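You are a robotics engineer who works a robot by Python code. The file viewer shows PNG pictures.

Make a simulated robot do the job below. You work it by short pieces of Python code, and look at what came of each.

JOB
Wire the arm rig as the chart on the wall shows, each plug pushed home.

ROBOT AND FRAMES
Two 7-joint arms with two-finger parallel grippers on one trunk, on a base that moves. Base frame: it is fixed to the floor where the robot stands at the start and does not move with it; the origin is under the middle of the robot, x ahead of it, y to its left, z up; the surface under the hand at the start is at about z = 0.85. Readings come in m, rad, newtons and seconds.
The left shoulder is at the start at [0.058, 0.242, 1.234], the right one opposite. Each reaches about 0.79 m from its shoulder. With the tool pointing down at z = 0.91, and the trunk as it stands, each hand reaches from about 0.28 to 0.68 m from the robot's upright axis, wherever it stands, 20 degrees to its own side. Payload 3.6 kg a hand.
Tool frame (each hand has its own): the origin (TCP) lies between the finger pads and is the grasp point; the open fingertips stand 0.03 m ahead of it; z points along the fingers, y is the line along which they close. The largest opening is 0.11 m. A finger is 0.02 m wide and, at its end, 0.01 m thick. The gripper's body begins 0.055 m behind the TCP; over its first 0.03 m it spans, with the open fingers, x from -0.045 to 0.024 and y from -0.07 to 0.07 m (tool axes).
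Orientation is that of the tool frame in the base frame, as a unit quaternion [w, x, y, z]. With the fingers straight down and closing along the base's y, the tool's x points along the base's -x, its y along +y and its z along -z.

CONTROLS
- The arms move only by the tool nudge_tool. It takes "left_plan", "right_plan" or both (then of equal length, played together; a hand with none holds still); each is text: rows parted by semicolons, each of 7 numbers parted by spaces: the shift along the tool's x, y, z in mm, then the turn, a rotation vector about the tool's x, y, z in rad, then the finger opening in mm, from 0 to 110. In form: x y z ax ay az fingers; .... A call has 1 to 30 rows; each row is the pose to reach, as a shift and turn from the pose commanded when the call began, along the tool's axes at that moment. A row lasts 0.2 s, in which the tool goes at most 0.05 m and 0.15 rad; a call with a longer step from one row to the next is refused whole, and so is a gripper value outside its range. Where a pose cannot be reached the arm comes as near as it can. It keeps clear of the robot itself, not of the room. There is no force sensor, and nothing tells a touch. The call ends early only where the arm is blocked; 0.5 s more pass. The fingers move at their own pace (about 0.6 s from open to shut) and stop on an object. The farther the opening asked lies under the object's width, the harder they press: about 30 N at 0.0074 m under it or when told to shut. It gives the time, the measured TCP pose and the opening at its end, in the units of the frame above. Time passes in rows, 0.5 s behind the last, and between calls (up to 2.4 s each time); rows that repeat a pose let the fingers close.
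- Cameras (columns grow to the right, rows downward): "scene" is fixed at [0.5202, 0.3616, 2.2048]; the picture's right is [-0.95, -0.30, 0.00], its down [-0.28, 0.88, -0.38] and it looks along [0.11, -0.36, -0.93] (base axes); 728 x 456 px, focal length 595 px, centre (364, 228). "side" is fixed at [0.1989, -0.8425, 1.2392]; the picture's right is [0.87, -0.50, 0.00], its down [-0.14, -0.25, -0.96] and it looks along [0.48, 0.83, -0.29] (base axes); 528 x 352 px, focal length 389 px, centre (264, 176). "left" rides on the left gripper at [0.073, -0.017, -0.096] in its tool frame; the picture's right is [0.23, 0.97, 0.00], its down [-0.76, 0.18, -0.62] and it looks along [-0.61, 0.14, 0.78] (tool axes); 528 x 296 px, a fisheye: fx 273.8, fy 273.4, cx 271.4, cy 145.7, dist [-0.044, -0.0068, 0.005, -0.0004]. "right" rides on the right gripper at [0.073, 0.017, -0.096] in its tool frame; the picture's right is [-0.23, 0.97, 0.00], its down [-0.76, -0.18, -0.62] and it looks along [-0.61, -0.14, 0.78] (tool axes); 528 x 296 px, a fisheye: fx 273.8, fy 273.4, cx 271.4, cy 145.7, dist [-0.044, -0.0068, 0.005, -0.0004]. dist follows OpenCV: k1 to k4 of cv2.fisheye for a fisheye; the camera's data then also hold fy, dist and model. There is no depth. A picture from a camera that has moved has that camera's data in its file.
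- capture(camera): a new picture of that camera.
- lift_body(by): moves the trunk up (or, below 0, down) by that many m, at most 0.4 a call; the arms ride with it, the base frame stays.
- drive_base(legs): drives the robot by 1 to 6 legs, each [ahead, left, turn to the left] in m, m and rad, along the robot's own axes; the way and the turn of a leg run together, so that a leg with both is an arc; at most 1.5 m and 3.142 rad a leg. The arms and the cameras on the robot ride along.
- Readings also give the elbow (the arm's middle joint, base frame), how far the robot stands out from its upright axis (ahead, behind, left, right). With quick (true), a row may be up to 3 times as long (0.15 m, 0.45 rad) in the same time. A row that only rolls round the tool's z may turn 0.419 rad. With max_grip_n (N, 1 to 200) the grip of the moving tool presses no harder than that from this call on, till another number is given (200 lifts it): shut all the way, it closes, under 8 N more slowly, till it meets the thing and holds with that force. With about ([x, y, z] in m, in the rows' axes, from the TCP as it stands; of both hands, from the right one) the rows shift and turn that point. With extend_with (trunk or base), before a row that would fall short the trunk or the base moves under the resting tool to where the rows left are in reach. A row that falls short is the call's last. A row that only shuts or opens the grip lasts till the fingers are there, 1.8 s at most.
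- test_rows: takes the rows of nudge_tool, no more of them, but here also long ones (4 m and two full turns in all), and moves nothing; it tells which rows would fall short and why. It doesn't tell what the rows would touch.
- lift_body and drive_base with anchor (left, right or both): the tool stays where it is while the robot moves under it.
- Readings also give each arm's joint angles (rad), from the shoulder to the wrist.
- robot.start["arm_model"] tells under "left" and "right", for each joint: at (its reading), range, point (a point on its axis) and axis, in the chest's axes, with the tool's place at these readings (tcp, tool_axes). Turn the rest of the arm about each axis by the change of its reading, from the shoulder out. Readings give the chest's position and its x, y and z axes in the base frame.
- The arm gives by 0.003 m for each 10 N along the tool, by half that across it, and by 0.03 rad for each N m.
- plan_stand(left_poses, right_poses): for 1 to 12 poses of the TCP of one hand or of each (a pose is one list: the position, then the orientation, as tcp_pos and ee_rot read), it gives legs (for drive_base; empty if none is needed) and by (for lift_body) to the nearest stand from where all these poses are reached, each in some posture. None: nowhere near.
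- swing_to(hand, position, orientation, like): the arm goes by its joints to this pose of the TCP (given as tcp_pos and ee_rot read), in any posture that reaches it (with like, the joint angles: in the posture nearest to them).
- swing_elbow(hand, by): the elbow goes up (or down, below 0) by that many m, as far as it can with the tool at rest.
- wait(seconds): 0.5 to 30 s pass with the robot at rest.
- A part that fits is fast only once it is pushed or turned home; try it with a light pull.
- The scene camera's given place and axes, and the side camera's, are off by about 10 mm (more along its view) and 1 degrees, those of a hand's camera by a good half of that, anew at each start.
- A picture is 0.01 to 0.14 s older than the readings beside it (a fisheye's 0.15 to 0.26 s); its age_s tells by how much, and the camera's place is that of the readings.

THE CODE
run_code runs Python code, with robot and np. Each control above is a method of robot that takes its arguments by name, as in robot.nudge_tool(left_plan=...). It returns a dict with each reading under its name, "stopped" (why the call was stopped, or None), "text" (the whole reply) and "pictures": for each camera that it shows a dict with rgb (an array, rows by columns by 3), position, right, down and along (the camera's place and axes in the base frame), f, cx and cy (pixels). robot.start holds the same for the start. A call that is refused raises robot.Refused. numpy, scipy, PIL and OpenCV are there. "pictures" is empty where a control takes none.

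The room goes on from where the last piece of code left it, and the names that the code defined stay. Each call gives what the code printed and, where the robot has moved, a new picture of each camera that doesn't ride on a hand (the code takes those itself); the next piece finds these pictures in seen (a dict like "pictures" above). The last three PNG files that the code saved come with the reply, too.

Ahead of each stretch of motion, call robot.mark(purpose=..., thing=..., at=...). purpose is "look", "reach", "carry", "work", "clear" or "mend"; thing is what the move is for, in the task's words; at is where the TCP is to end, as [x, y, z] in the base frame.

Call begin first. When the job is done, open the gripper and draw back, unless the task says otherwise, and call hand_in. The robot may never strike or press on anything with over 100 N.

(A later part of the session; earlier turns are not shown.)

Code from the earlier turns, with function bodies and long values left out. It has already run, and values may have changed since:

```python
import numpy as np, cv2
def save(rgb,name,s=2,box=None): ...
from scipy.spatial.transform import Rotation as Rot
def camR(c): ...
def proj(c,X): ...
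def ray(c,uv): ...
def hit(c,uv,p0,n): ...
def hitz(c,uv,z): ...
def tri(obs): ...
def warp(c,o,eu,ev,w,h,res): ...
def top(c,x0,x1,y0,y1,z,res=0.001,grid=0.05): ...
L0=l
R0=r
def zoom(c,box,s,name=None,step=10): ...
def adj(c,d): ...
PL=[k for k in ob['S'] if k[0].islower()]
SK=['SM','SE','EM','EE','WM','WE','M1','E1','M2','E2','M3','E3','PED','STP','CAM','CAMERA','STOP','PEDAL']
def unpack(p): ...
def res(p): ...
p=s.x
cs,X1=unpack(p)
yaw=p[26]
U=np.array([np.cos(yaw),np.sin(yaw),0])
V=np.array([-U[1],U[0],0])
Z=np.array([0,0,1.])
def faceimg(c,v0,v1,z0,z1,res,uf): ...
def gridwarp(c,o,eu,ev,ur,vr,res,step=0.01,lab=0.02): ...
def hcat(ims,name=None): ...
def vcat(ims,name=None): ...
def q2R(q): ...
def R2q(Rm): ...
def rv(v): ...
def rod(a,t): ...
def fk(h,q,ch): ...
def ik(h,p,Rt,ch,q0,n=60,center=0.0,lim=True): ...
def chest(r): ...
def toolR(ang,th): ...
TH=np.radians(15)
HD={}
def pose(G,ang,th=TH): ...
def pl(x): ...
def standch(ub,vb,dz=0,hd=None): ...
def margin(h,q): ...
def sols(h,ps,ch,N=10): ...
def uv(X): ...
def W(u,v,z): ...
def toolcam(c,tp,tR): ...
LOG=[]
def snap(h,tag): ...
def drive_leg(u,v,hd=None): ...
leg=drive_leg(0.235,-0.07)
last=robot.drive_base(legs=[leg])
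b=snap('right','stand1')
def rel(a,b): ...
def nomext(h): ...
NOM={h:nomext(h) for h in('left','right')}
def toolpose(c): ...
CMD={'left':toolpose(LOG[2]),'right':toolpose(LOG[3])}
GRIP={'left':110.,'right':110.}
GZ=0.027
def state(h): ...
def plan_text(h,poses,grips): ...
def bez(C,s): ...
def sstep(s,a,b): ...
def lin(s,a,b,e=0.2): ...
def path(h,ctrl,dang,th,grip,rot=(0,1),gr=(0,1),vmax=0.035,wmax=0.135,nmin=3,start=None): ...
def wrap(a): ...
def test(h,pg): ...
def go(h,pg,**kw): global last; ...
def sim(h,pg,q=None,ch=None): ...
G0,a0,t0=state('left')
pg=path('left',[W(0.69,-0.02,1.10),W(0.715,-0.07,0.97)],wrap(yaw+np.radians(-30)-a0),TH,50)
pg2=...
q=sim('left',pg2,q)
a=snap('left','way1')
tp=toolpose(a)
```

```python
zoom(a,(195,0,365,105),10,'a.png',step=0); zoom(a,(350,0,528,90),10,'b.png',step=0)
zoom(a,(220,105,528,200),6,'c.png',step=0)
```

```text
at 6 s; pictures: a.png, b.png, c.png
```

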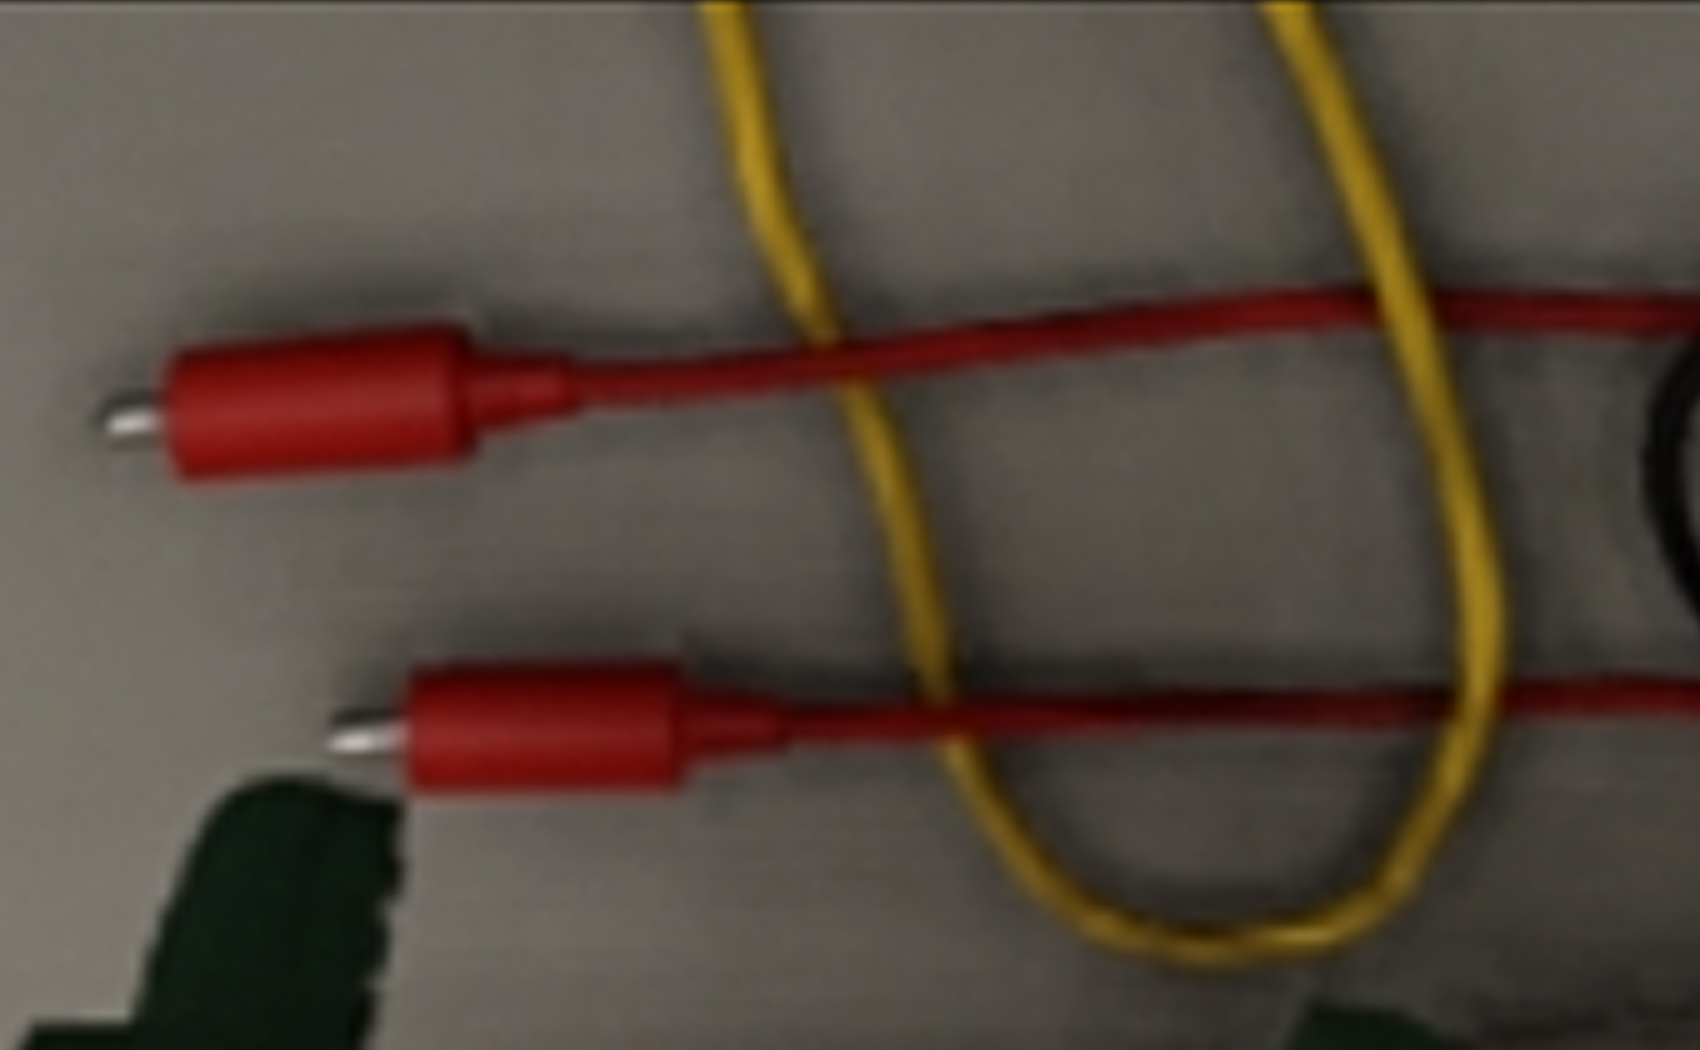

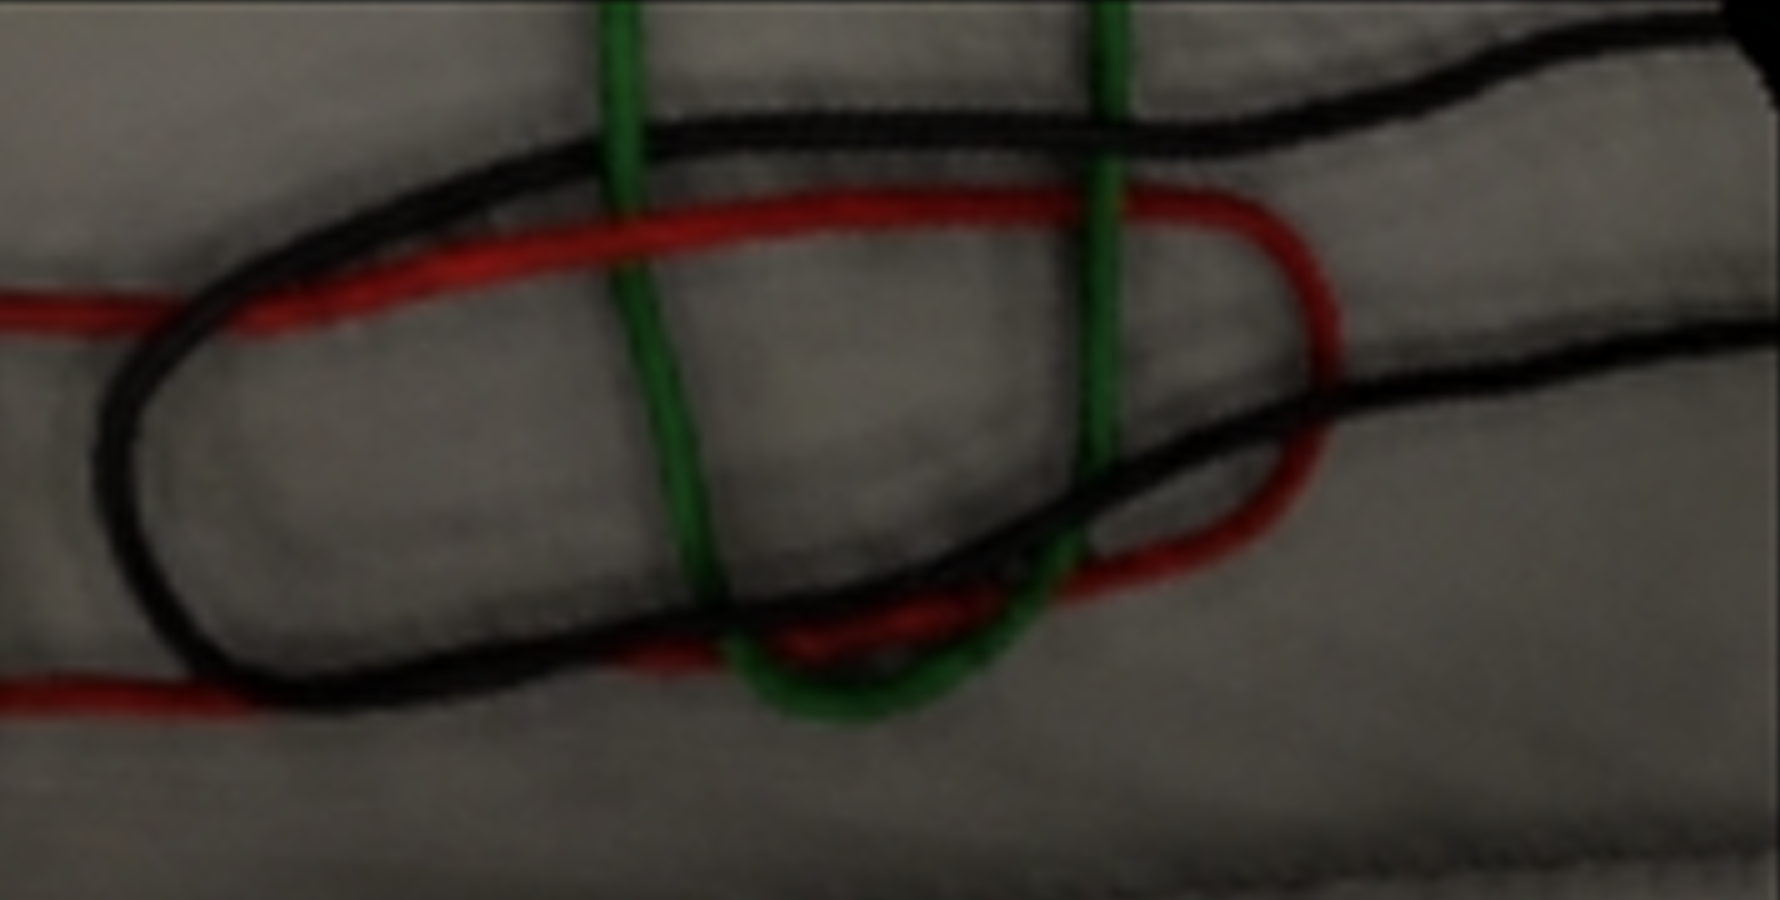

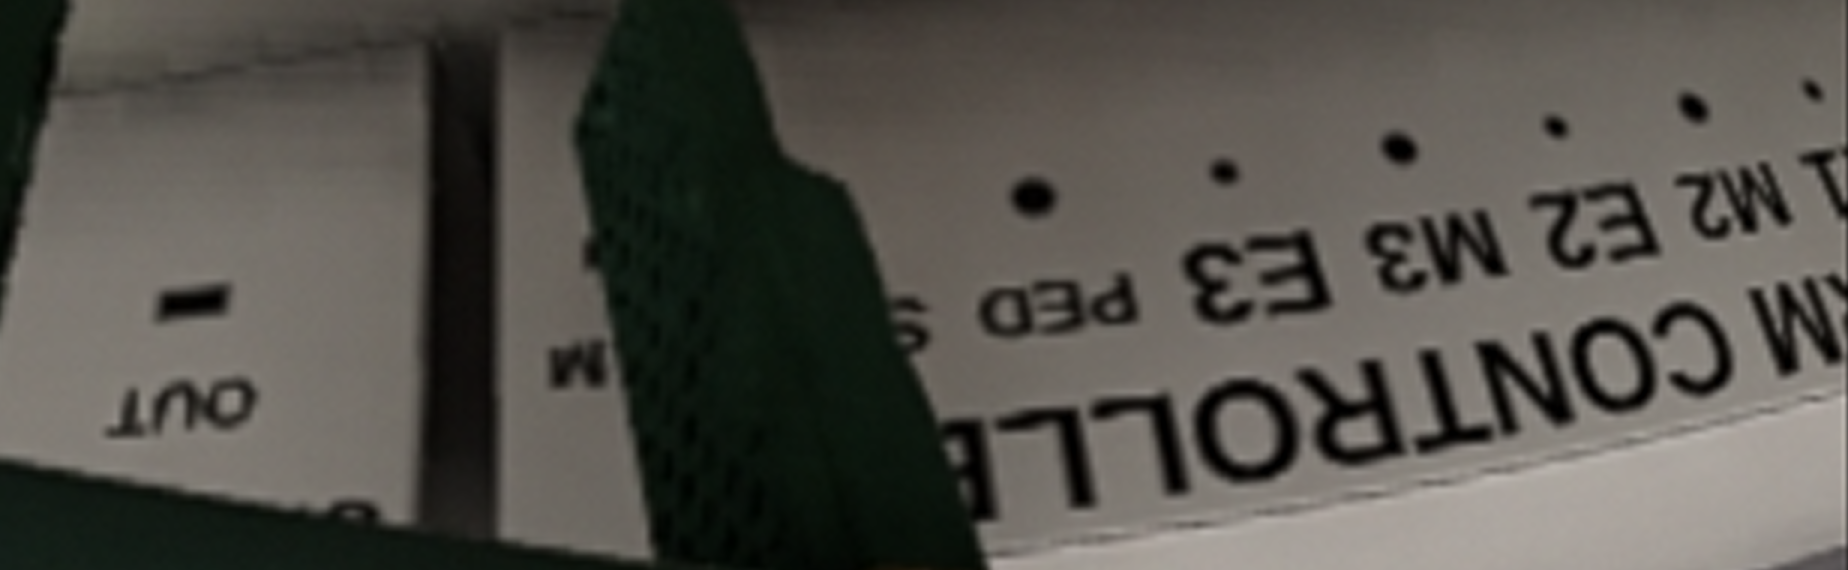

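```python
HE={h:[NOM[h][0].copy(),NOM[h][1].copy()] for h in NOM}
def prior(c):
    p1,R1=toolpose(c); d=Rot.from_matrix(R1.T@c['Rt']).as_rotvec(); return (p1+c['tcp'])/2,R1@rv(d/2)
INTR={'left':np.zeros(3),'right':np.zeros(3)}
def mkcam(c,T,he=None,intr=None):
    he=HE[c['hand']] if he is None else he; intr=INTR[c['hand']] if intr is None else intr
    M=he[1]@T[1].T
    return dict(rgb=c['rgb'],position=T[0]+T[1]@he[0],right=M[0],down=M[1],along=M[2],f=c['f']*(1+intr[2]),fy=c['fy']*(1+intr[2]),cx=c['cx']+intr[0],cy=c['cy']+intr[1],dist=c['dist'],model='fisheye',hand=c['hand'])
def camR(c): return np.array([c['right'],c['down'],c['along']],float)
def est(c): return mkcam(c,c.get('T') or prior(c))
for h,i in(('right',2),('left',3)):
    d=p[6*i:6*i+6]; HE[h][0]=NOM[h][0]+d[:3]@NOM[h][1]; HE[h][1]=rv(d[3:])@NOM[h][1]
UF=0.8465;ZS=0.8993
vcat([gridwarp(est(LOG[4]),W(UF,0,ZS),-V,-Z,(-.26,.2),(-.075,.065),0.00027),gridwarp(est(LOG[2]),W(UF,0,ZS),-V,-Z,(-.26,.2),(-.075,.065),0.00027)],'a.png')
gridwarp(est(LOG[4]),W(0.75,-0.12,0.8477),-V,-U,(-.05,.04),(-.045,.045),0.0001,0.005,0.01).save('b.png')
```

```text
at 6 s; pictures: a.png, b.png
```

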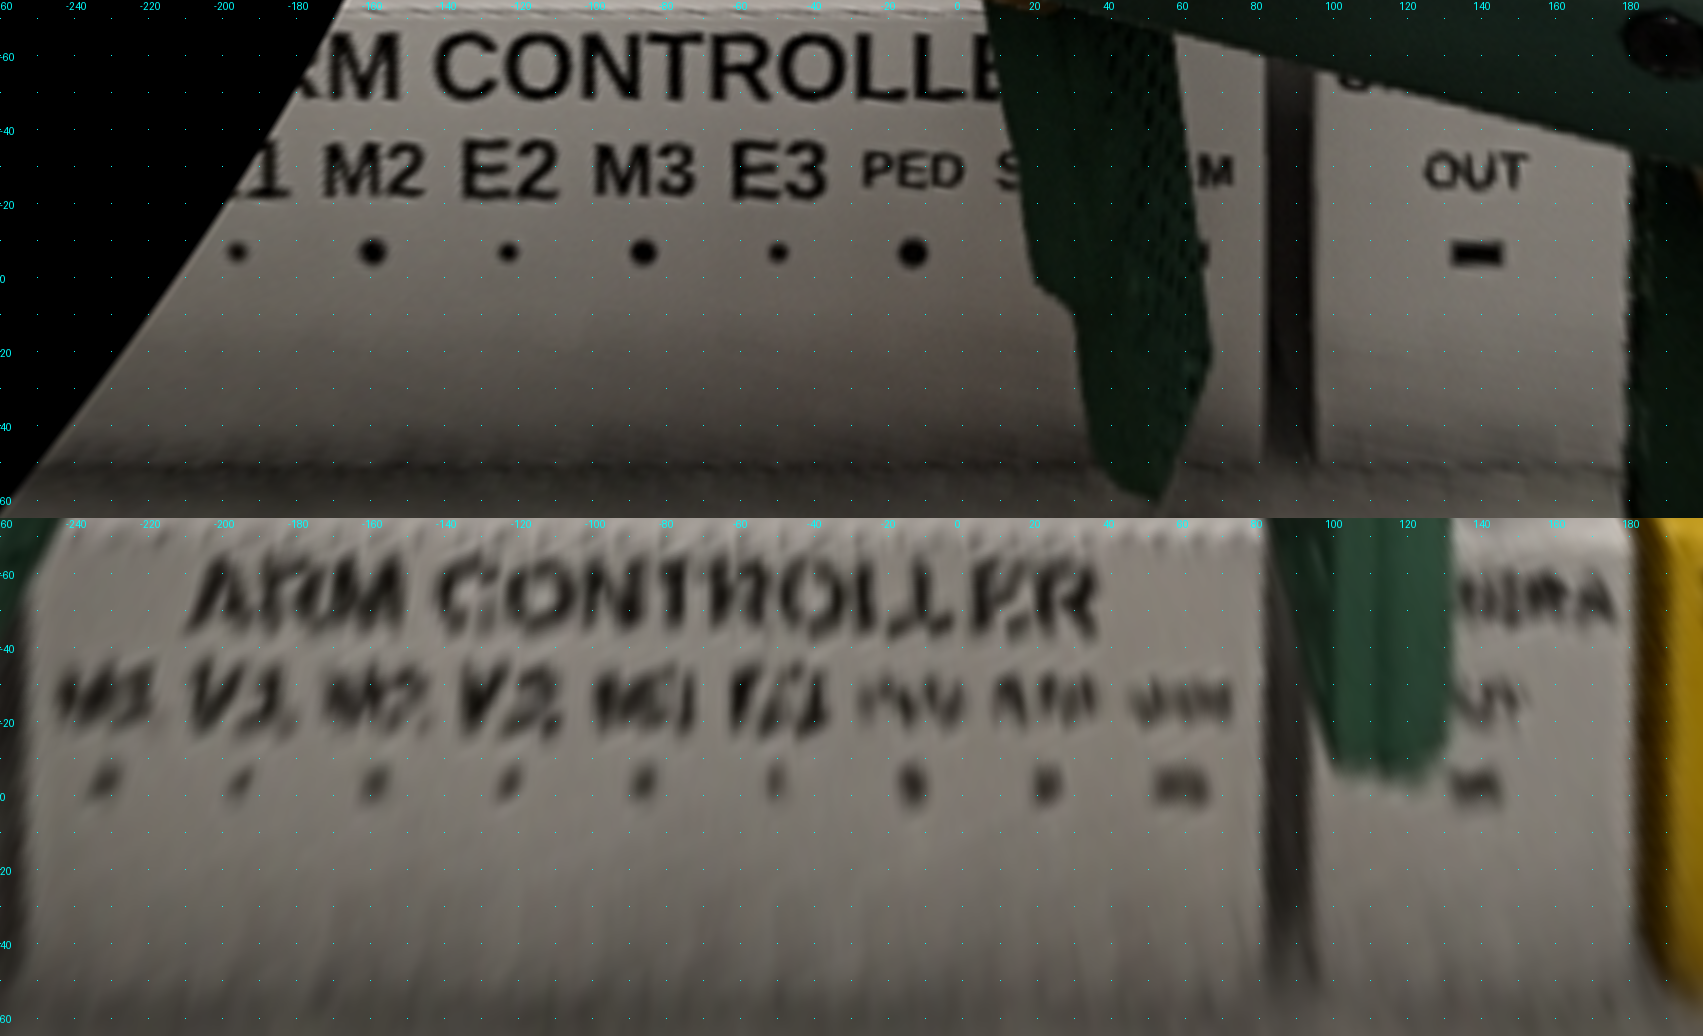

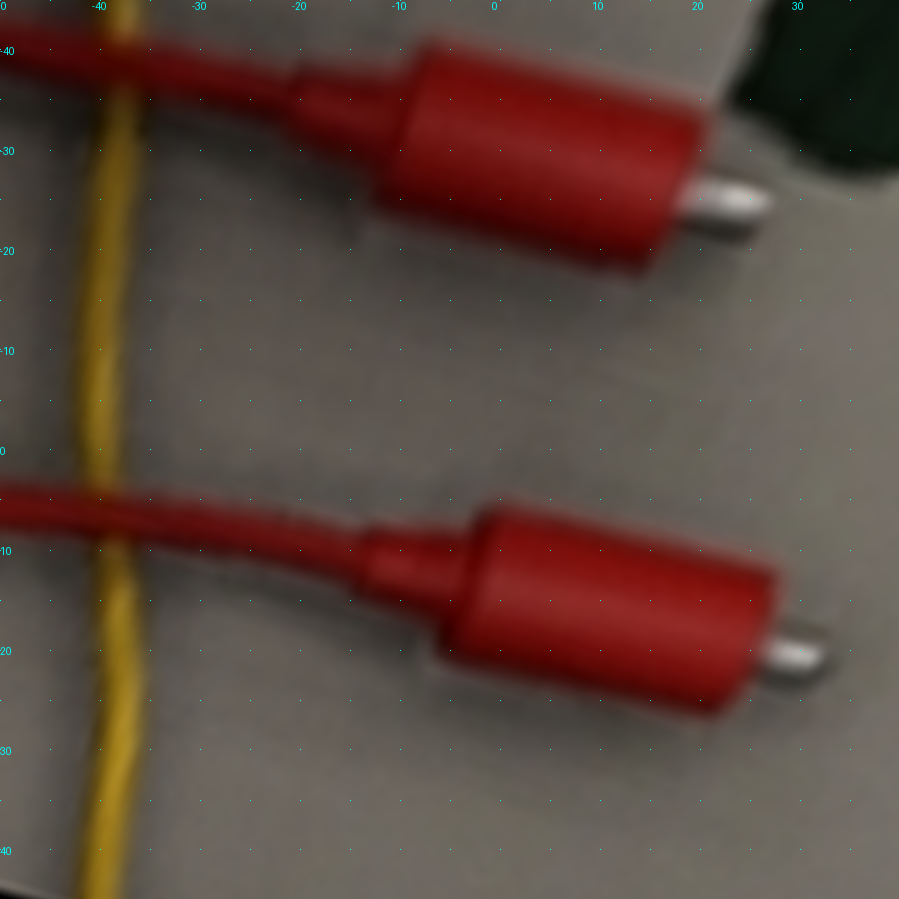

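```python
pg=path('left',[W(0.725,-0.11,0.93),W(0.7335,-0.125,0.885)],np.radians(-72),TH,34)
go('left',pg); a=snap('left','hover redC2')
zoom(a,(0,0,528,296),3.4,'a.png',step=20)
```

```text
t 9.0 stopped None err uvz mm [-0.9  0.3 -1. ] grip 0.0352 q [1.325, 0.079, -1.471, 1.164, 1.845, -1.539, -0.284]
at 9 s; pictures: scene, side, a.png
```

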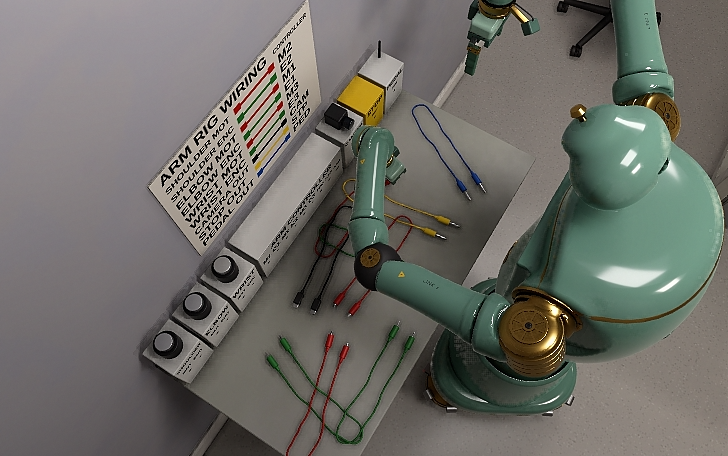

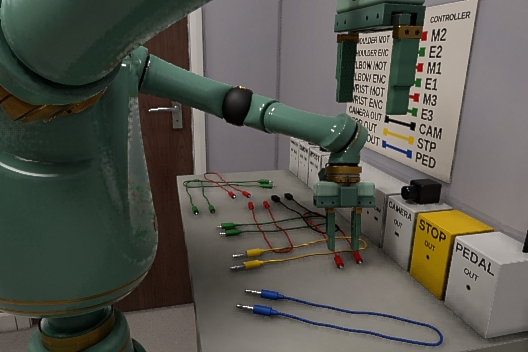

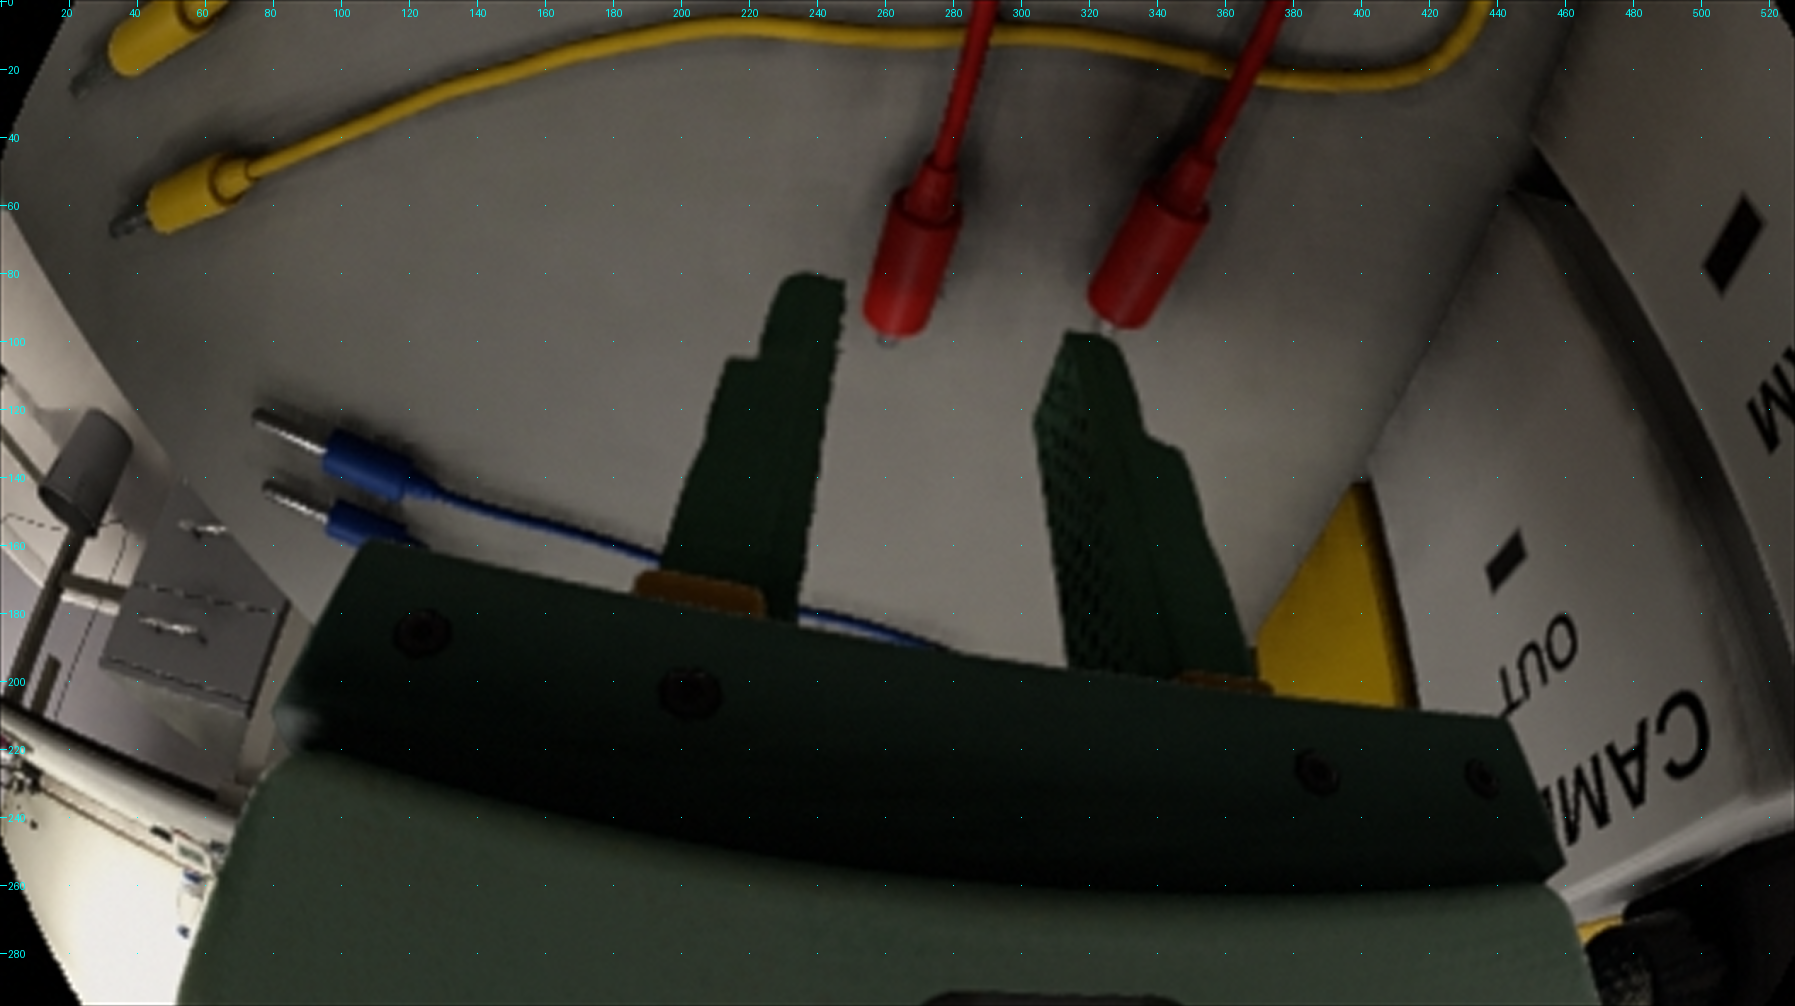

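```python
src=r'''
from scipy import ndimage as ndi
BOX={'SM':0,'SE':0,'EM':1,'EE':1,'WM':2,'WE':2,'CAMERA':4,'STOP':5,'PEDAL':6}
def gray(rgb): return rgb.astype(np.float32)@np.array([.45,.45,.1],np.float32)
def skew(v):
    K=np.zeros(v.shape[:-1]+(3,3)); K[...,0,1]=-v[...,2];K[...,0,2]=v[...,1];K[...,1,0]=v[...,2];K[...,1,2]=-v[...,0];K[...,2,0]=-v[...,1];K[...,2,1]=v[...,0]; return K
def setframe():
    global yaw,U,V
    yaw=float(FACE['yaw']); U=np.array([np.cos(yaw),np.sin(yaw),0]); V=np.array([-U[1],U[0],0])
def lmX(k): m=LM[k]; return W(FACE['uf']+FACE['du'][m['box']],m['v'],m['z'])
def patch(cam,X,hw,hh,res=0.00025):
    nu=int(round(hw/res));nv=int(round(hh/res)); a,b=np.meshgrid(np.arange(-nu,nu+1)*res,np.arange(-nv,nv+1)*res)
    Xs=X-a[...,None]*V-b[...,None]*Z; px=proj(cam,Xs).astype(np.float32)
    ok=(px[...,0]>1)&(px[...,0]<526)&(px[...,1]>1)&(px[...,1]<294)&(np.hypot(px[...,0]-271,px[...,1]-146)<284)
    return cv2.remap(cam['rgb'].astype(np.float32),px[...,0],px[...,1],cv2.INTER_CUBIC,borderMode=cv2.BORDER_REPLICATE),ok
def scale(cam,X):
    p0=proj(cam,X); J=np.array([proj(cam,X+V*1e-3)-p0,proj(cam,X+Z*1e-3)-p0]); return np.linalg.svd(J)[1][-1]
def clean(P_,box):
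    """share of the rim of a patch that looks like bare face"""
    rim=np.concatenate([P_[0],P_[-1],P_[:,0],P_[:,-1]]); g=gray(rim); m=np.percentile(g,70); ch=rim/np.maximum(rim.sum(1,keepdims=True),1)
    ref=np.array([.54,.42,.04]) if box==5 else np.array([.355,.335,.31])
    return np.mean((g>0.68*m)&(np.abs(ch-ref).max(1)<(0.08 if box==5 else 0.045)))*(m>22)
def socket(cam,k,it=3):
    X=lmX(k); usb=k in('CAM','CAMERA'); sc=scale(cam,X)
    if sc<0.33 or (X-cam['position'])@cam['along']<0.02: return None
    for i in range(it):
        e=0.003 if i==0 else 0
        P_,ok=patch(cam,X,(0.0105 if usb else 0.007)+e,0.007+e)
        if not ok.all(): return None
        g=gray(P_); h,w=g.shape; yy,xx=np.mgrid[:h,:w]; rim=np.ones_like(g,bool); rim[3:-3,3:-3]=0; rim&=g>0.8*np.median(g[rim])
        A=np.stack([np.ones_like(g),xx,yy],-1); bg=A@np.linalg.lstsq(A[rim],g[rim],rcond=None)[0]; D=1-g/np.maximum(bg,1)
        lab,n=ndi.label(D>0.3*D[h//4:-h//4,w//4:-w//4].max()); best=None
        for j in range(1,n+1):
            m=lab==j
            if m[0].any() or m[-1].any() or m[:,0].any() or m[:,-1].any() or m.sum()<120: continue
            wt=np.minimum(D,0.75*D[m].max())-0.3*D[m].max(); wt=np.maximum(wt,0)*m; c=np.array([(wt*xx).sum(),(wt*yy).sum()])/wt.sum()-[(w-1)/2,(h-1)/2]
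            if best is None or np.hypot(*c)<np.hypot(*best[0]): best=(c,D[m].max(),m)
        if best is None or best[1]<0.15: return None
        X=X-V*best[0][0]*0.00025-Z*best[0][1]*0.00025
    col=P_[best[2]].mean(0)
    if clean(P_,LM[k]['box'])<0.97 or (LM[k]['box']!=5 and col.max()-col.min()>14): return None
    return proj(cam,X)
def norm(P_):
    g=gray(P_); bg=cv2.GaussianBlur(cv2.morphologyEx(cv2.GaussianBlur(g,(0,0),2),cv2.MORPH_CLOSE,np.ones((41,41),np.uint8)),(0,0),12); return (g/np.maximum(bg,1)).astype(np.float32)
def match(T_,cam,k,sr=0.006):
    m=LM[k]; X=lmX(k); sc=scale(cam,X)
    if sc<0.45 or (X-cam['position'])@cam['along']<0.02: return None
    P_,ok=patch(cam,X,m['hw']+sr,m['hh']+sr); n=int(round(sr/0.00025))
    s=max(1.0,min(6,2.2/sc)); r=cv2.matchTemplate(cv2.GaussianBlur(norm(P_),(0,0),1.5),cv2.GaussianBlur(T_,(0,0),s),cv2.TM_CCOEFF_NORMED)
    y,x=np.unravel_index(r.argmax(),r.shape)
    if r[y,x]<0.86 or min(x,y)==0 or max(x,y)==2*n: return None
    sl=(slice(y,y+T_.shape[0]),slice(x,x+T_.shape[1]))
    if not ok[sl].all() or clean(P_[sl],m['box'])<m.get('cl',0.93): return None
    dx=0.5*(r[y,x-1]-r[y,x+1])/(r[y,x-1]-2*r[y,x]+r[y,x+1]); dy=0.5*(r[y-1,x]-r[y+1,x])/(r[y-1,x]-2*r[y,x]+r[y+1,x])
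    return proj(cam,X-V*(x+dx-n)*0.00025-Z*(y+dy-n)*0.00025)
TPL={}
def measure_face(c,sr=0.006):
    cam=est(c); o={}
    for k,m in LM.items():
        if m['kind']=='s': px=None if k in c.get('used',()) else socket(cam,k)
        else: px=match(TPL[k][0],cam,k,sr) if k in TPL else None
        if px is not None: o[k]=px
    c['lm']=o; return o
def templates(imgs):
    for k,m in LM.items():
        if m['kind']=='s': continue
        X=lmX(k); best=None
        for c in imgs:
            cam=est(c); sc=scale(cam,X)
            if sc<0.6 or (X-cam['position'])@cam['along']<0.02 or len([j for j in c.get('lm',{}) if LM[j]['kind']=='s'])<1: continue
            if best and sc<best[0]: continue
            P_,ok=patch(cam,X,m['hw'],m['hh']); ch=P_/np.maximum(P_.sum(2,keepdims=True),1)
            if not ok.all() or clean(P_,m['box'])<m.get('cl',0.93)+0.03: continue
            if m['box']!=5 and ((P_.max(2)-P_.min(2))>0.3*P_.max(2)+10).mean()>0.002: continue
            best=(sc,cam,c['i'])
        if best:
            P_,ok=patch(best[1],X,m['hw']+0.006,m['hh']+0.006); TPL[k]=(norm(P_)[24:-24,24:-24].copy(),best[2],best[0])
# ---- plugs
def chroma(rgb,col):
    f=rgb.astype(np.float32); R_,G_,B_=f[...,0],f[...,1],f[...,2]; s=f.sum(2)+25
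    return {'red':(R_-G_)/s,'grn':(G_-np.maximum(R_,B_))/s,'yel':(np.minimum(R_,G_*1.2)-B_)/s,'blu':(B_-R_)/s}[col]
LEVEL={'red':0.5,'grn':0.3,'yel':0.38,'blu':0.36}
def outline(cam,C,a,r,l):
    """outline points of a cylinder: (share along, radial unit vector, image normal)"""
    d=cam['position']-C; dp=d-a*(d@a); D=np.linalg.norm(dp); e1=dp/D; e2=np.cross(a,e1); ph=np.arccos(r/D); S=[];E=[];T_=[]
    for sg in(1,-1):
        for s in np.linspace(-.85,.85,9): S.append(s);E.append(e1*np.cos(ph)+sg*e2*np.sin(ph));T_.append(a)
        facing=sg*(d@a)>l
        for t in (np.linspace(ph+.25,2*np.pi-ph-.25,11) if facing else np.linspace(-ph+.25,ph-.25,11)):
            S.append(sg);E.append(e1*np.cos(t)+e2*np.sin(t));T_.append(-e1*np.sin(t)+e2*np.cos(t))
    S,E,T_=map(np.array,(S,E,T_)); X=C+S[:,None]*l*a+r*E; px=proj(cam,X); t=proj(cam,X+T_*1e-4)-px; t/=np.linalg.norm(t,axis=1,keepdims=True)
    n=np.stack([t[:,1],-t[:,0]],1); n*=np.sign(((px-proj(cam,C))*n).sum(1))[:,None]
    return S,E,px,n
def edges(cam,col,C,a,r,l,sr=4,cm=None):
    S,E,px,n=outline(cam,C,a,r,l); cm=chroma(cam['rgb'],col) if cm is None else cm; ts=np.arange(-sr-2.5,sr+2.51,0.25); keep=[];obs=[]
    Q=px[:,None]+ts[None,:,None]*n[:,None]; val=ndi.map_coordinates(cm,[Q[...,1],Q[...,0]],order=1,cval=np.nan); lum=ndi.map_coordinates(gray(cam['rgb']),[Q[...,1],Q[...,0]],order=1)
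    for i in range(len(S)):
        v=val[i]
        if np.isnan(v).any(): continue
        best=None
        for j in range(10,len(ts)-11):
            hi=v[j-10:j-3].max(); lo=v[j+6:j+11].max()
            if hi<0.55*LEVEL[col] or lo>0.33*hi+0.02: continue
            mid=(hi+max(v[j+6:j+11].min(),0))/2
            if v[j]>=mid>v[j+1]:
                t=ts[j]+0.25*(v[j]-mid)/(v[j]-v[j+1])
                if best is None or abs(t)<abs(best): best=t
        if best is not None: keep.append(i);obs.append(px[i]+best*n[i])
    return dict(S=S[keep],E=E[keep],n=n[keep],px=np.array(obs).reshape(-1,2))
def axis(ang): return np.array([np.cos(ang),np.sin(ang),0])
def plugC(k): m=PLG[k]; return np.array([m['x'],m['y'],FACE['zt']+DIM[k[:3]][0]])
def dproj(cam,q):
    c0=dict(cam,position=np.zeros(3),right=[1,0,0],down=[0,1,0],along=[0,0,1]); p0=proj(c0,q)
    return p0,np.stack([(proj(c0,q+e*1e-6)-p0)/1e-6 for e in np.eye(3)],-1)
def ba(imgs,it=4,free_map=True,verbose=True):
    idx={};n=0
    def add(k,m):
        nonlocal n; idx[k]=np.arange(n,n+m); n+=m
    for c in imgs: add(('T',c['i']),6); c.setdefault('T',prior(c))
    for h in HE: add(('he',h),6); add(('in',h),3)
    add('yaw',1);add('uf',1);add('zt',1);add('zs',1);add('du',7);add('fing',3);add('bias',1)
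    for k in LM: add(('lm',k),2)
    for k in PLG: add(('pl',k),3)
    for k in DIM: add(('dim',k),2)
    for _ in range(it):
        H=np.zeros((n,n));g=np.zeros(n);st={}
        def acc(cols,J,r,rob=None,tag=None):
            w=np.ones(len(r)) if rob is None else 1/(1+(r/rob)**2)
            H[np.ix_(cols,cols)]+=J.T@(J*w[:,None]); g[cols]+=J.T@(w*r)
        def pri(cols,r,s): s=np.broadcast_to(np.asarray(s,float),(len(cols),)); acc(cols,np.diag(1/s),np.asarray(r,float)/s)
        for c in imgs:
            h=c['hand']; pp,Rr=c['T']; cam=est(c); t,Rh=HE[h]; M=Rh@Rr.T; p0,R0_=prior(c); base=np.r_[idx['T',c['i']],idx['he',h],idx['in',h]]
            pri(idx['T',c['i']],np.r_[pp-p0,Rot.from_matrix(Rr@R0_.T).as_rotvec()],[6e-4]*3+[1.2e-3]*3)
            def jac(X,tool=False):
                q=(X-t)@Rh.T if tool else (X-cam['position'])@M.T; px,Jq=dproj(cam,q); N=len(X)
                Jt=np.zeros((N,2,6)) if tool else np.concatenate([-Jq@M,Jq@M@skew(X-pp)],2)
                Ji=np.zeros((N,2,3));Ji[:,0,0]=1;Ji[:,1,1]=1;Ji[:,:,2]=px-[cam['cx'],cam['cy']]
                return px,np.concatenate([Jt,-Jq@Rh,-Jq@skew(q),Ji],2),Jq@(Rh if tool else M)
            ks=list(c.get('lm',{}))
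            if ks:
                X=np.array([lmX(k) for k in ks]); px,J,JX=jac(X); r=px-[c['lm'][k] for k in ks]; st.setdefault('lm',[]).extend(r.ravel()); c['rlm']=dict(zip(ks,r))
                for j,k in enumerate(ks):
                    s=0.2; D=np.array([np.cross(Z,X[j]),U,U,V,Z]).T
                    acc(np.r_[base,idx['yaw'],idx['uf'],idx['du'][LM[k]['box']],idx['lm',k]],np.c_[J[j],JX[j]@D]/s,r[j]/s,2.)
            for k,e in c.get('pl',{}).items():
                if len(e['S'])<6: continue
                rr,l=DIM[k[:3]]; a=axis(PLG[k]['ang']); C=plugC(k); X=C+e['S'][:,None]*l*a+rr*e['E']; px,J,JX=jac(X)
                r=((px-e['px'])*e['n']).sum(1)+FACE['bias']; J=np.einsum('ni,nij->nj',e['n'],J); JX=np.einsum('ni,nij->nj',e['n'],JX); s=0.5; st.setdefault('pl',[]).extend(r)
                JJ=np.c_[J,JX[:,0],JX[:,1],(JX*np.cross(Z,X-C)).sum(1),JX[:,2],(JX*(e['E']+Z)).sum(1),(JX@a)*e['S'],np.ones(len(r))]
                acc(np.r_[base,idx['pl',k],idx['zt'],idx['dim',k[:3]],idx['bias']],JJ/s,r/s,1.2)
            for (sx,sy,op,pxo) in c.get('fing',[]):
                F=FACE['fing']; X=np.array([[sx*F[0],sy*(op/2+F[1]),F[2]]]); px,J,JX=jac(X,True); r=px[0]-pxo; s=0.5; st.setdefault('fing',[]).extend(r)
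                acc(np.r_[base,idx['fing']],np.c_[J[0],JX[0]@np.diag([sx,sy,1.])]/s,r/s,2.)
        for h in HE:
            pri(idx['he',h],np.r_[HE[h][0]-NOM[h][0],Rot.from_matrix(HE[h][1]@NOM[h][1].T).as_rotvec()],[.004]*3+[.008]*3); pri(idx['in',h],INTR[h],[.5,.5,.001])
        pri(idx['yaw'],[0],1);pri(idx['uf'],[0],1);pri(idx['zt'],[0],1);pri(idx['zs'],[0],1);pri(idx['du'],FACE['du'],[3e-4]*3+[1e-6]+[3e-4]*3);pri(idx['bias'],[FACE['bias']],0.5)
        pri(idx['fing'],FACE['fing']-[0.01,0,0.03],[7e-4,3e-4,7e-4])
        for k,m in LM.items():
            pri(idx['lm',k],[0,0],0.01)
            if m['kind']=='s': acc(np.r_[idx['lm',k][1],idx['zs']],np.array([[1,-1]])/1e-4,np.array([m['z']-FACE['zs']])/1e-4)
        for k in PLG: pri(idx['pl',k],[0,0,0],[.01,.01,.2])
        for k in DIM: pri(idx['dim',k],[0,0],.002)
        d=-np.linalg.solve(H,g)
        for c in imgs: e=d[idx['T',c['i']]]; c['T']=(c['T'][0]+e[:3],rv(e[3:])@c['T'][1])
        for h in HE: e=d[idx['he',h]]; HE[h]=[HE[h][0]+e[:3],rv(e[3:])@HE[h][1]]; INTR[h]=INTR[h]+d[idx['in',h]]
        for k in('yaw','uf','zt','zs','bias'): FACE[k]+=d[idx[k]][0]
        for k in('du','fing'): FACE[k]=FACE[k]+d[idx[k]]
        for k,m in LM.items(): m['v']+=d[idx['lm',k]][0]; m['z']+=d[idx['lm',k]][1]
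        for k,m in PLG.items(): e=d[idx['pl',k]]; m['x']+=e[0];m['y']+=e[1];m['ang']+=e[2]
        for k in DIM: DIM[k]=DIM[k]+d[idx['dim',k]]
        setframe()
    if verbose:
        sd=np.sqrt(np.diag(np.linalg.inv(H)))
        print({k:(len(v),round(1.48*float(np.median(np.abs(v))),3)) for k,v in st.items()})
        print('yaw %.3f uf %.4f zt %.4f zs %.4f (zs-zt %.4f) bias %.2f'%(np.degrees(yaw),FACE['uf'],FACE['zt'],FACE['zs'],FACE['zs']-FACE['zt'],FACE['bias']),'sd',sd[np.r_[idx['yaw'],idx['uf'],idx['zt']]],'du',FACE['du']*1e3,'fing',FACE['fing']*1e3)
        for h in HE: print(h,(HE[h][0]*1e3).round(2),Rot.from_matrix(HE[h][1]@NOM[h][1].T).as_rotvec(),'sd',(sd[idx['he',h]]*1e3).round(1),INTR[h])
        print({k:(v*1e3).round(2) for k,v in DIM.items()})
'''
exec(src)
FACE=dict(yaw=yaw,uf=0.8465,zt=0.8445,zs=0.903,du=np.zeros(7),fing=np.array([0.01,0,0.03]),bias=0.0)
LM={}
for k in SK:
    v=float(X1[k]@V)-0.002; b=BOX.get(k,3)
    LM[k]=dict(kind='s',v=v,z=0.903,box=b); LM['l'+k]=dict(kind='l',v=v,z=0.903+0.022,box=b,hw=0.0175 if b>2 else 0.0165,hh=0.0125)
for i,v in enumerate(np.arange(-0.02,0.2,0.036)): LM['t%d'%i]=dict(kind='l',v=v,z=0.903+0.05,box=3,hw=0.018,hh=0.0125,cl=0.65)
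DIM={k:np.array([0.0065,0.0135]) for k in('red','grn','yel','blu')}
PLG={k:dict(x=X1[k][0],y=X1[k][1],ang=HD[k]) for k in PL if k[:3]!='blk'}
def measure_plugs(c,sr=4,only=None):
    cam=est(c); c['pl']={}; cms={}
    for k in (only or PLG):
        C=plugC(k); px=proj(cam,C)
        if not(5<px[0]<523 and 5<px[1]<290) or (C-cam['position'])@cam['along']<0: continue
        col=k[:3]; cms.setdefault(col,chroma(cam['rgb'],col)); e=edges(cam,col,C,axis(PLG[k]['ang']),*DIM[col],sr=sr,cm=cms[col])
        if len(e['S'])>=22: c['pl'][k]=e
for c in LOG: measure_face(c); measure_plugs(c,5); print(c['i'],list(c['lm']),{k:len(e['S']) for k,e in c['pl'].items()})
ims=[zoom(LOG[0],(160,58,200,110),10,step=5),zoom(LOG[0],(350,104,390,150),10,step=5),zoom(LOG[4],(210,70,250,110),10,step=5),zoom(LOG[4],(305,92,345,138),10,step=5)]
def bright(c,g=2.2): return np.clip(255*(c['rgb']/255.)**(1/1.5)*1.15,0,255).astype(np.uint8)
ims2=[zoom(bright(LOG[5]),(222,72,262,112),10,step=5),zoom(bright(LOG[5]),(295,90,335,136),10,step=5),zoom(LOG[3],(360,72,400,120),10,step=5),zoom(LOG[3],(156,112,196,158),10,step=5)]
vcat([hcat(ims),hcat(ims2)],'a.png')
```

```text
0 [] {'yel1': 36, 'yel2': 25, 'grnC1': 38, 'grnC2': 40, 'redC1': 36, 'redC2': 37, 'redB1': 27, 'redB2': 35, 'redA1': 29, 'redA2': 35, 'grnA1': 38, 'grnA2': 38, 'grnB1': 31, 'grnB2': 33}
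1 ['CAMERA'] {'blue1': 37, 'blue2': 37, 'yel1': 35, 'yel2': 36, 'grnC1': 33, 'grnC2': 37, 'redC1': 35, 'redC2': 35, 'redB1': 35, 'redB2': 37, 'redA1': 37, 'redA2': 37, 'grnA2': 29, 'grnB1': 38, 'grnB2': 38}
2 [] {'redC1': 35, 'redB1': 37, 'redA1': 37, 'grnA1': 28, 'grnA2': 34}
3 [] {'redC1': 36, 'redC2': 37, 'redB1': 37}
4 ['M2', 'E2', 'M3', 'E3', 'PED', 'CAMERA'] {'redC1': 32, 'redC2': 35}
5 [] {'blue1': 28, 'blue2': 30, 'redC1': 23, 'redC2': 25}
at 9 s; pictures: a.png
```

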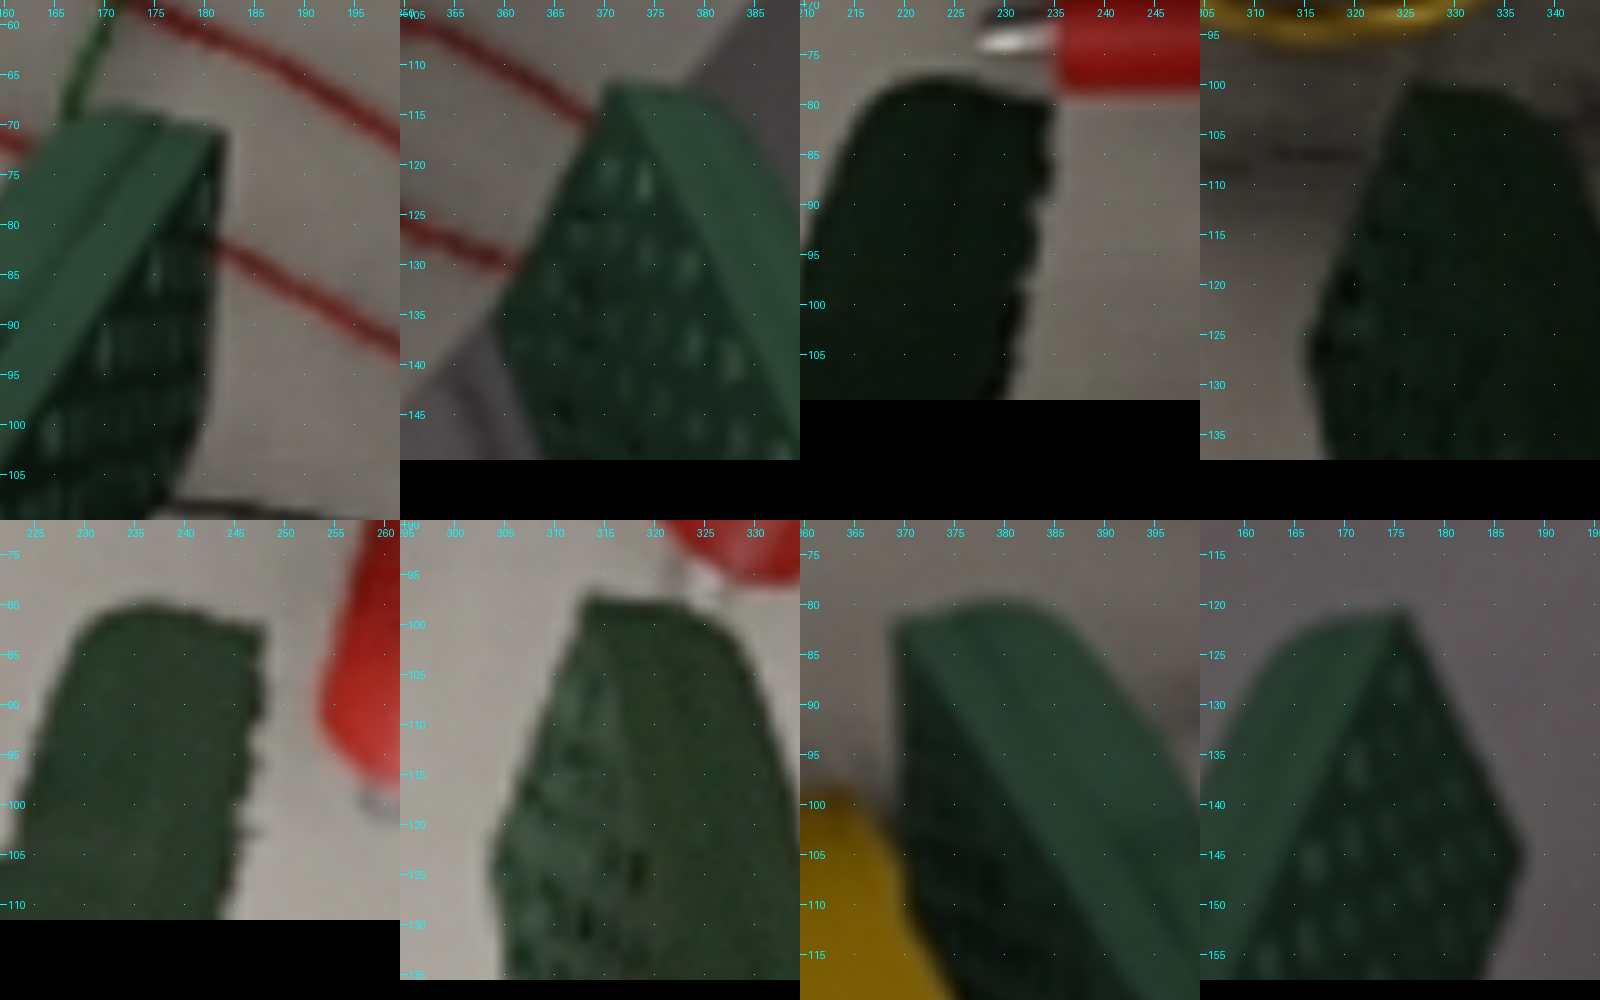

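```python
LOG[0]['fing']=[(1,-1,.11,(182.6,70.6)),(-1,-1,.11,(180.2,100.5)),(1,1,.11,(370,111.6)),(-1,1,.11,(358.7,135.8))]
LOG[4]['fing']=[(1,-1,.0499,(235.2,79.6)),(1,1,.0499,(325.2,99.7)),(-1,1,.0499,(315.2,125.8))]
LOG[5]['fing']=[(1,-1,.0353,(248.2,82.0)),(1,1,.0353,(313,97)),(-1,1,.0353,(303.3,124))]
LOG[3]['fing']=[(1,1,.11,(368.7,81.8)),(-1,1,.11,(370.3,111)),(1,-1,.11,(176.4,120.2)),(-1,-1,.11,(188.2,145.3))]
ba(LOG)
for rep in range(2):
    for c in LOG: measure_face(c)
    templates(LOG)
    for c in LOG: measure_face(c); measure_plugs(c,3 if rep else 4)
    ba(LOG)
for c in LOG: print(c['i'],list(c['lm']),{k:len(e['S']) for k,e in c['pl'].items()},((c['T'][0]-prior(c)[0])*1e3).round(1))
vcat([gridwarp(est(LOG[i]),W(FACE['uf'],0,FACE['zs']),-V,-Z,(-.56,.38),(-.07,.06),0.00053,0.01,0.04) for i in range(6)],'a.png')
```

```text
{'pl': (1468, 0.333), 'fing': (28, 0.57), 'lm': (14, 0.014)}
yaw -15.332 uf 0.8442 zt 0.8464 zs 0.9032 (zs-zt 0.0568) bias -0.03 sd [0.0029 0.0012 0.0009] du [ 0.      0.      0.      0.     -0.0072  0.      0.    ] fing [ 9.3488  0.0367 30.4561]
left [  72.87  -20.45 -100.02] [ 0.0076 -0.0047  0.0068] sd [0.4 0.3 0.8 2.3 2.4 1.3] [ 0.4618  0.1519 -0.0014]
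right [ 77.69  17.67 -96.51] [ 0.0043 -0.0018  0.0034] sd [0.4 0.3 0.8 2.2 2.4 1.4] [ 0.421   0.1453 -0.0001]
{'red': array([ 6.28, 12.72]), 'grn': array([ 6.05, 12.88]), 'yel': array([ 7.19, 13.56]), 'blu': array([ 6.2 , 12.36])}
{'pl': (1530, 0.28), 'fing': (28, 0.353), 'lm': (32, 0.0)}
yaw -15.245 uf 0.8439 zt 0.8477 zs 0.9041 (zs-zt 0.0565) bias -0.04 sd [0.0024 0.0012 0.0008] du [ 0.      0.      0.     -0.      0.0058  0.      0.    ] fing [ 9.4135  0.2246 30.4797]
left [  73.75  -20.64 -100.99] [ 0.0089 -0.0035  0.0075] sd [0.4 0.3 0.8 2.3 2.4 1.2] [ 0.2867  0.0531 -0.001 ]
right [ 78.06  17.82 -96.93] [ 0.0053 -0.0006  0.0021] sd [0.4 0.3 0.8 2.2 2.4 1.4] [ 0.2409  0.265  -0.0008]
{'red': array([ 6.31, 12.74]), 'grn': array([ 6.09, 12.97]), 'yel': array([ 7.19, 13.56]), 'blu': array([ 6.38, 12.76])}
{'pl': (1545, 0.271), 'fing': (28, 0.397), 'lm': (32, 0.0)}
yaw -15.148 uf 0.8437 zt 0.8484 zs 0.9050 (zs-zt 0.0566) bias -0.08 sd [0.0024 0.0012 0.0008] du [ 0.     0.     0.     0.    -0.007  0.     0.   ] fing [ 9.4761  0.4503 30.3859]
left [  74.58  -20.74 -102.31] [ 0.0099 -0.0026  0.0083] sd [0.4 0.3 0.8 2.1 2.4 1.2] [ 0.2428  0.1434 -0.0006]
right [ 78.45  17.99 -97.42] [0.0069 0.0006 0.0015] sd [0.4 0.3 0.8 2.2 2.4 1.4] [ 0.1249  0.4779 -0.0013]
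{'red': array([ 6.38, 12.79]), 'grn': array([ 6.16, 12.98]), 'yel': array([ 7.19, 13.57]), 'blu': array([ 6.51, 12.89])}
0 [] {'yel1': 36, 'yel2': 24, 'grnC1': 38, 'grnC2': 38, 'redC1': 36, 'redC2': 36, 'redB1': 33, 'redB2': 34, 'redA1': 33, 'redA2': 34, 'grnA1': 37, 'grnA2': 37, 'grnB1': 33, 'grnB2': 33} [ 0.4 -0.3  1.1]
1 ['CAMERA'] {'blue1': 38, 'blue2': 37, 'yel1': 35, 'yel2': 35, 'grnC1': 37, 'grnC2': 37, 'redC1': 35, 'redC2': 35, 'redB1': 23, 'redB2': 37, 'redA1': 37, 'redA2': 38, 'grnA1': 34, 'grnA2': 36, 'grnB1': 38, 'grnB2': 38} [ 0.1 -0.3 -0.7]
2 [] {'redC1': 35, 'redB1': 37, 'redA1': 37, 'grnA1': 34, 'grnA2': 36} [-0.2  0.7 -0.8]
3 [] {'redC1': 36, 'redC2': 36, 'redB1': 38} [-0.9  0.   0.5]
4 ['M2', 'E2', 'lE2', 'M3', 'lM3', 'E3', 'lE3', 'PED', 'lPED', 'CAMERA', 'lCAMERA', 't1', 't2', 't3', 't4'] {'redC1': 35, 'redC2': 35} [ 0.4  0.4 -0.8]
5 [] {'blue1': 35, 'blue2': 28, 'yel2': 25, 'redC1': 22, 'redC2': 24} [ 0.2 -0.6  0.6]
at 9 s; pictures: a.png
```

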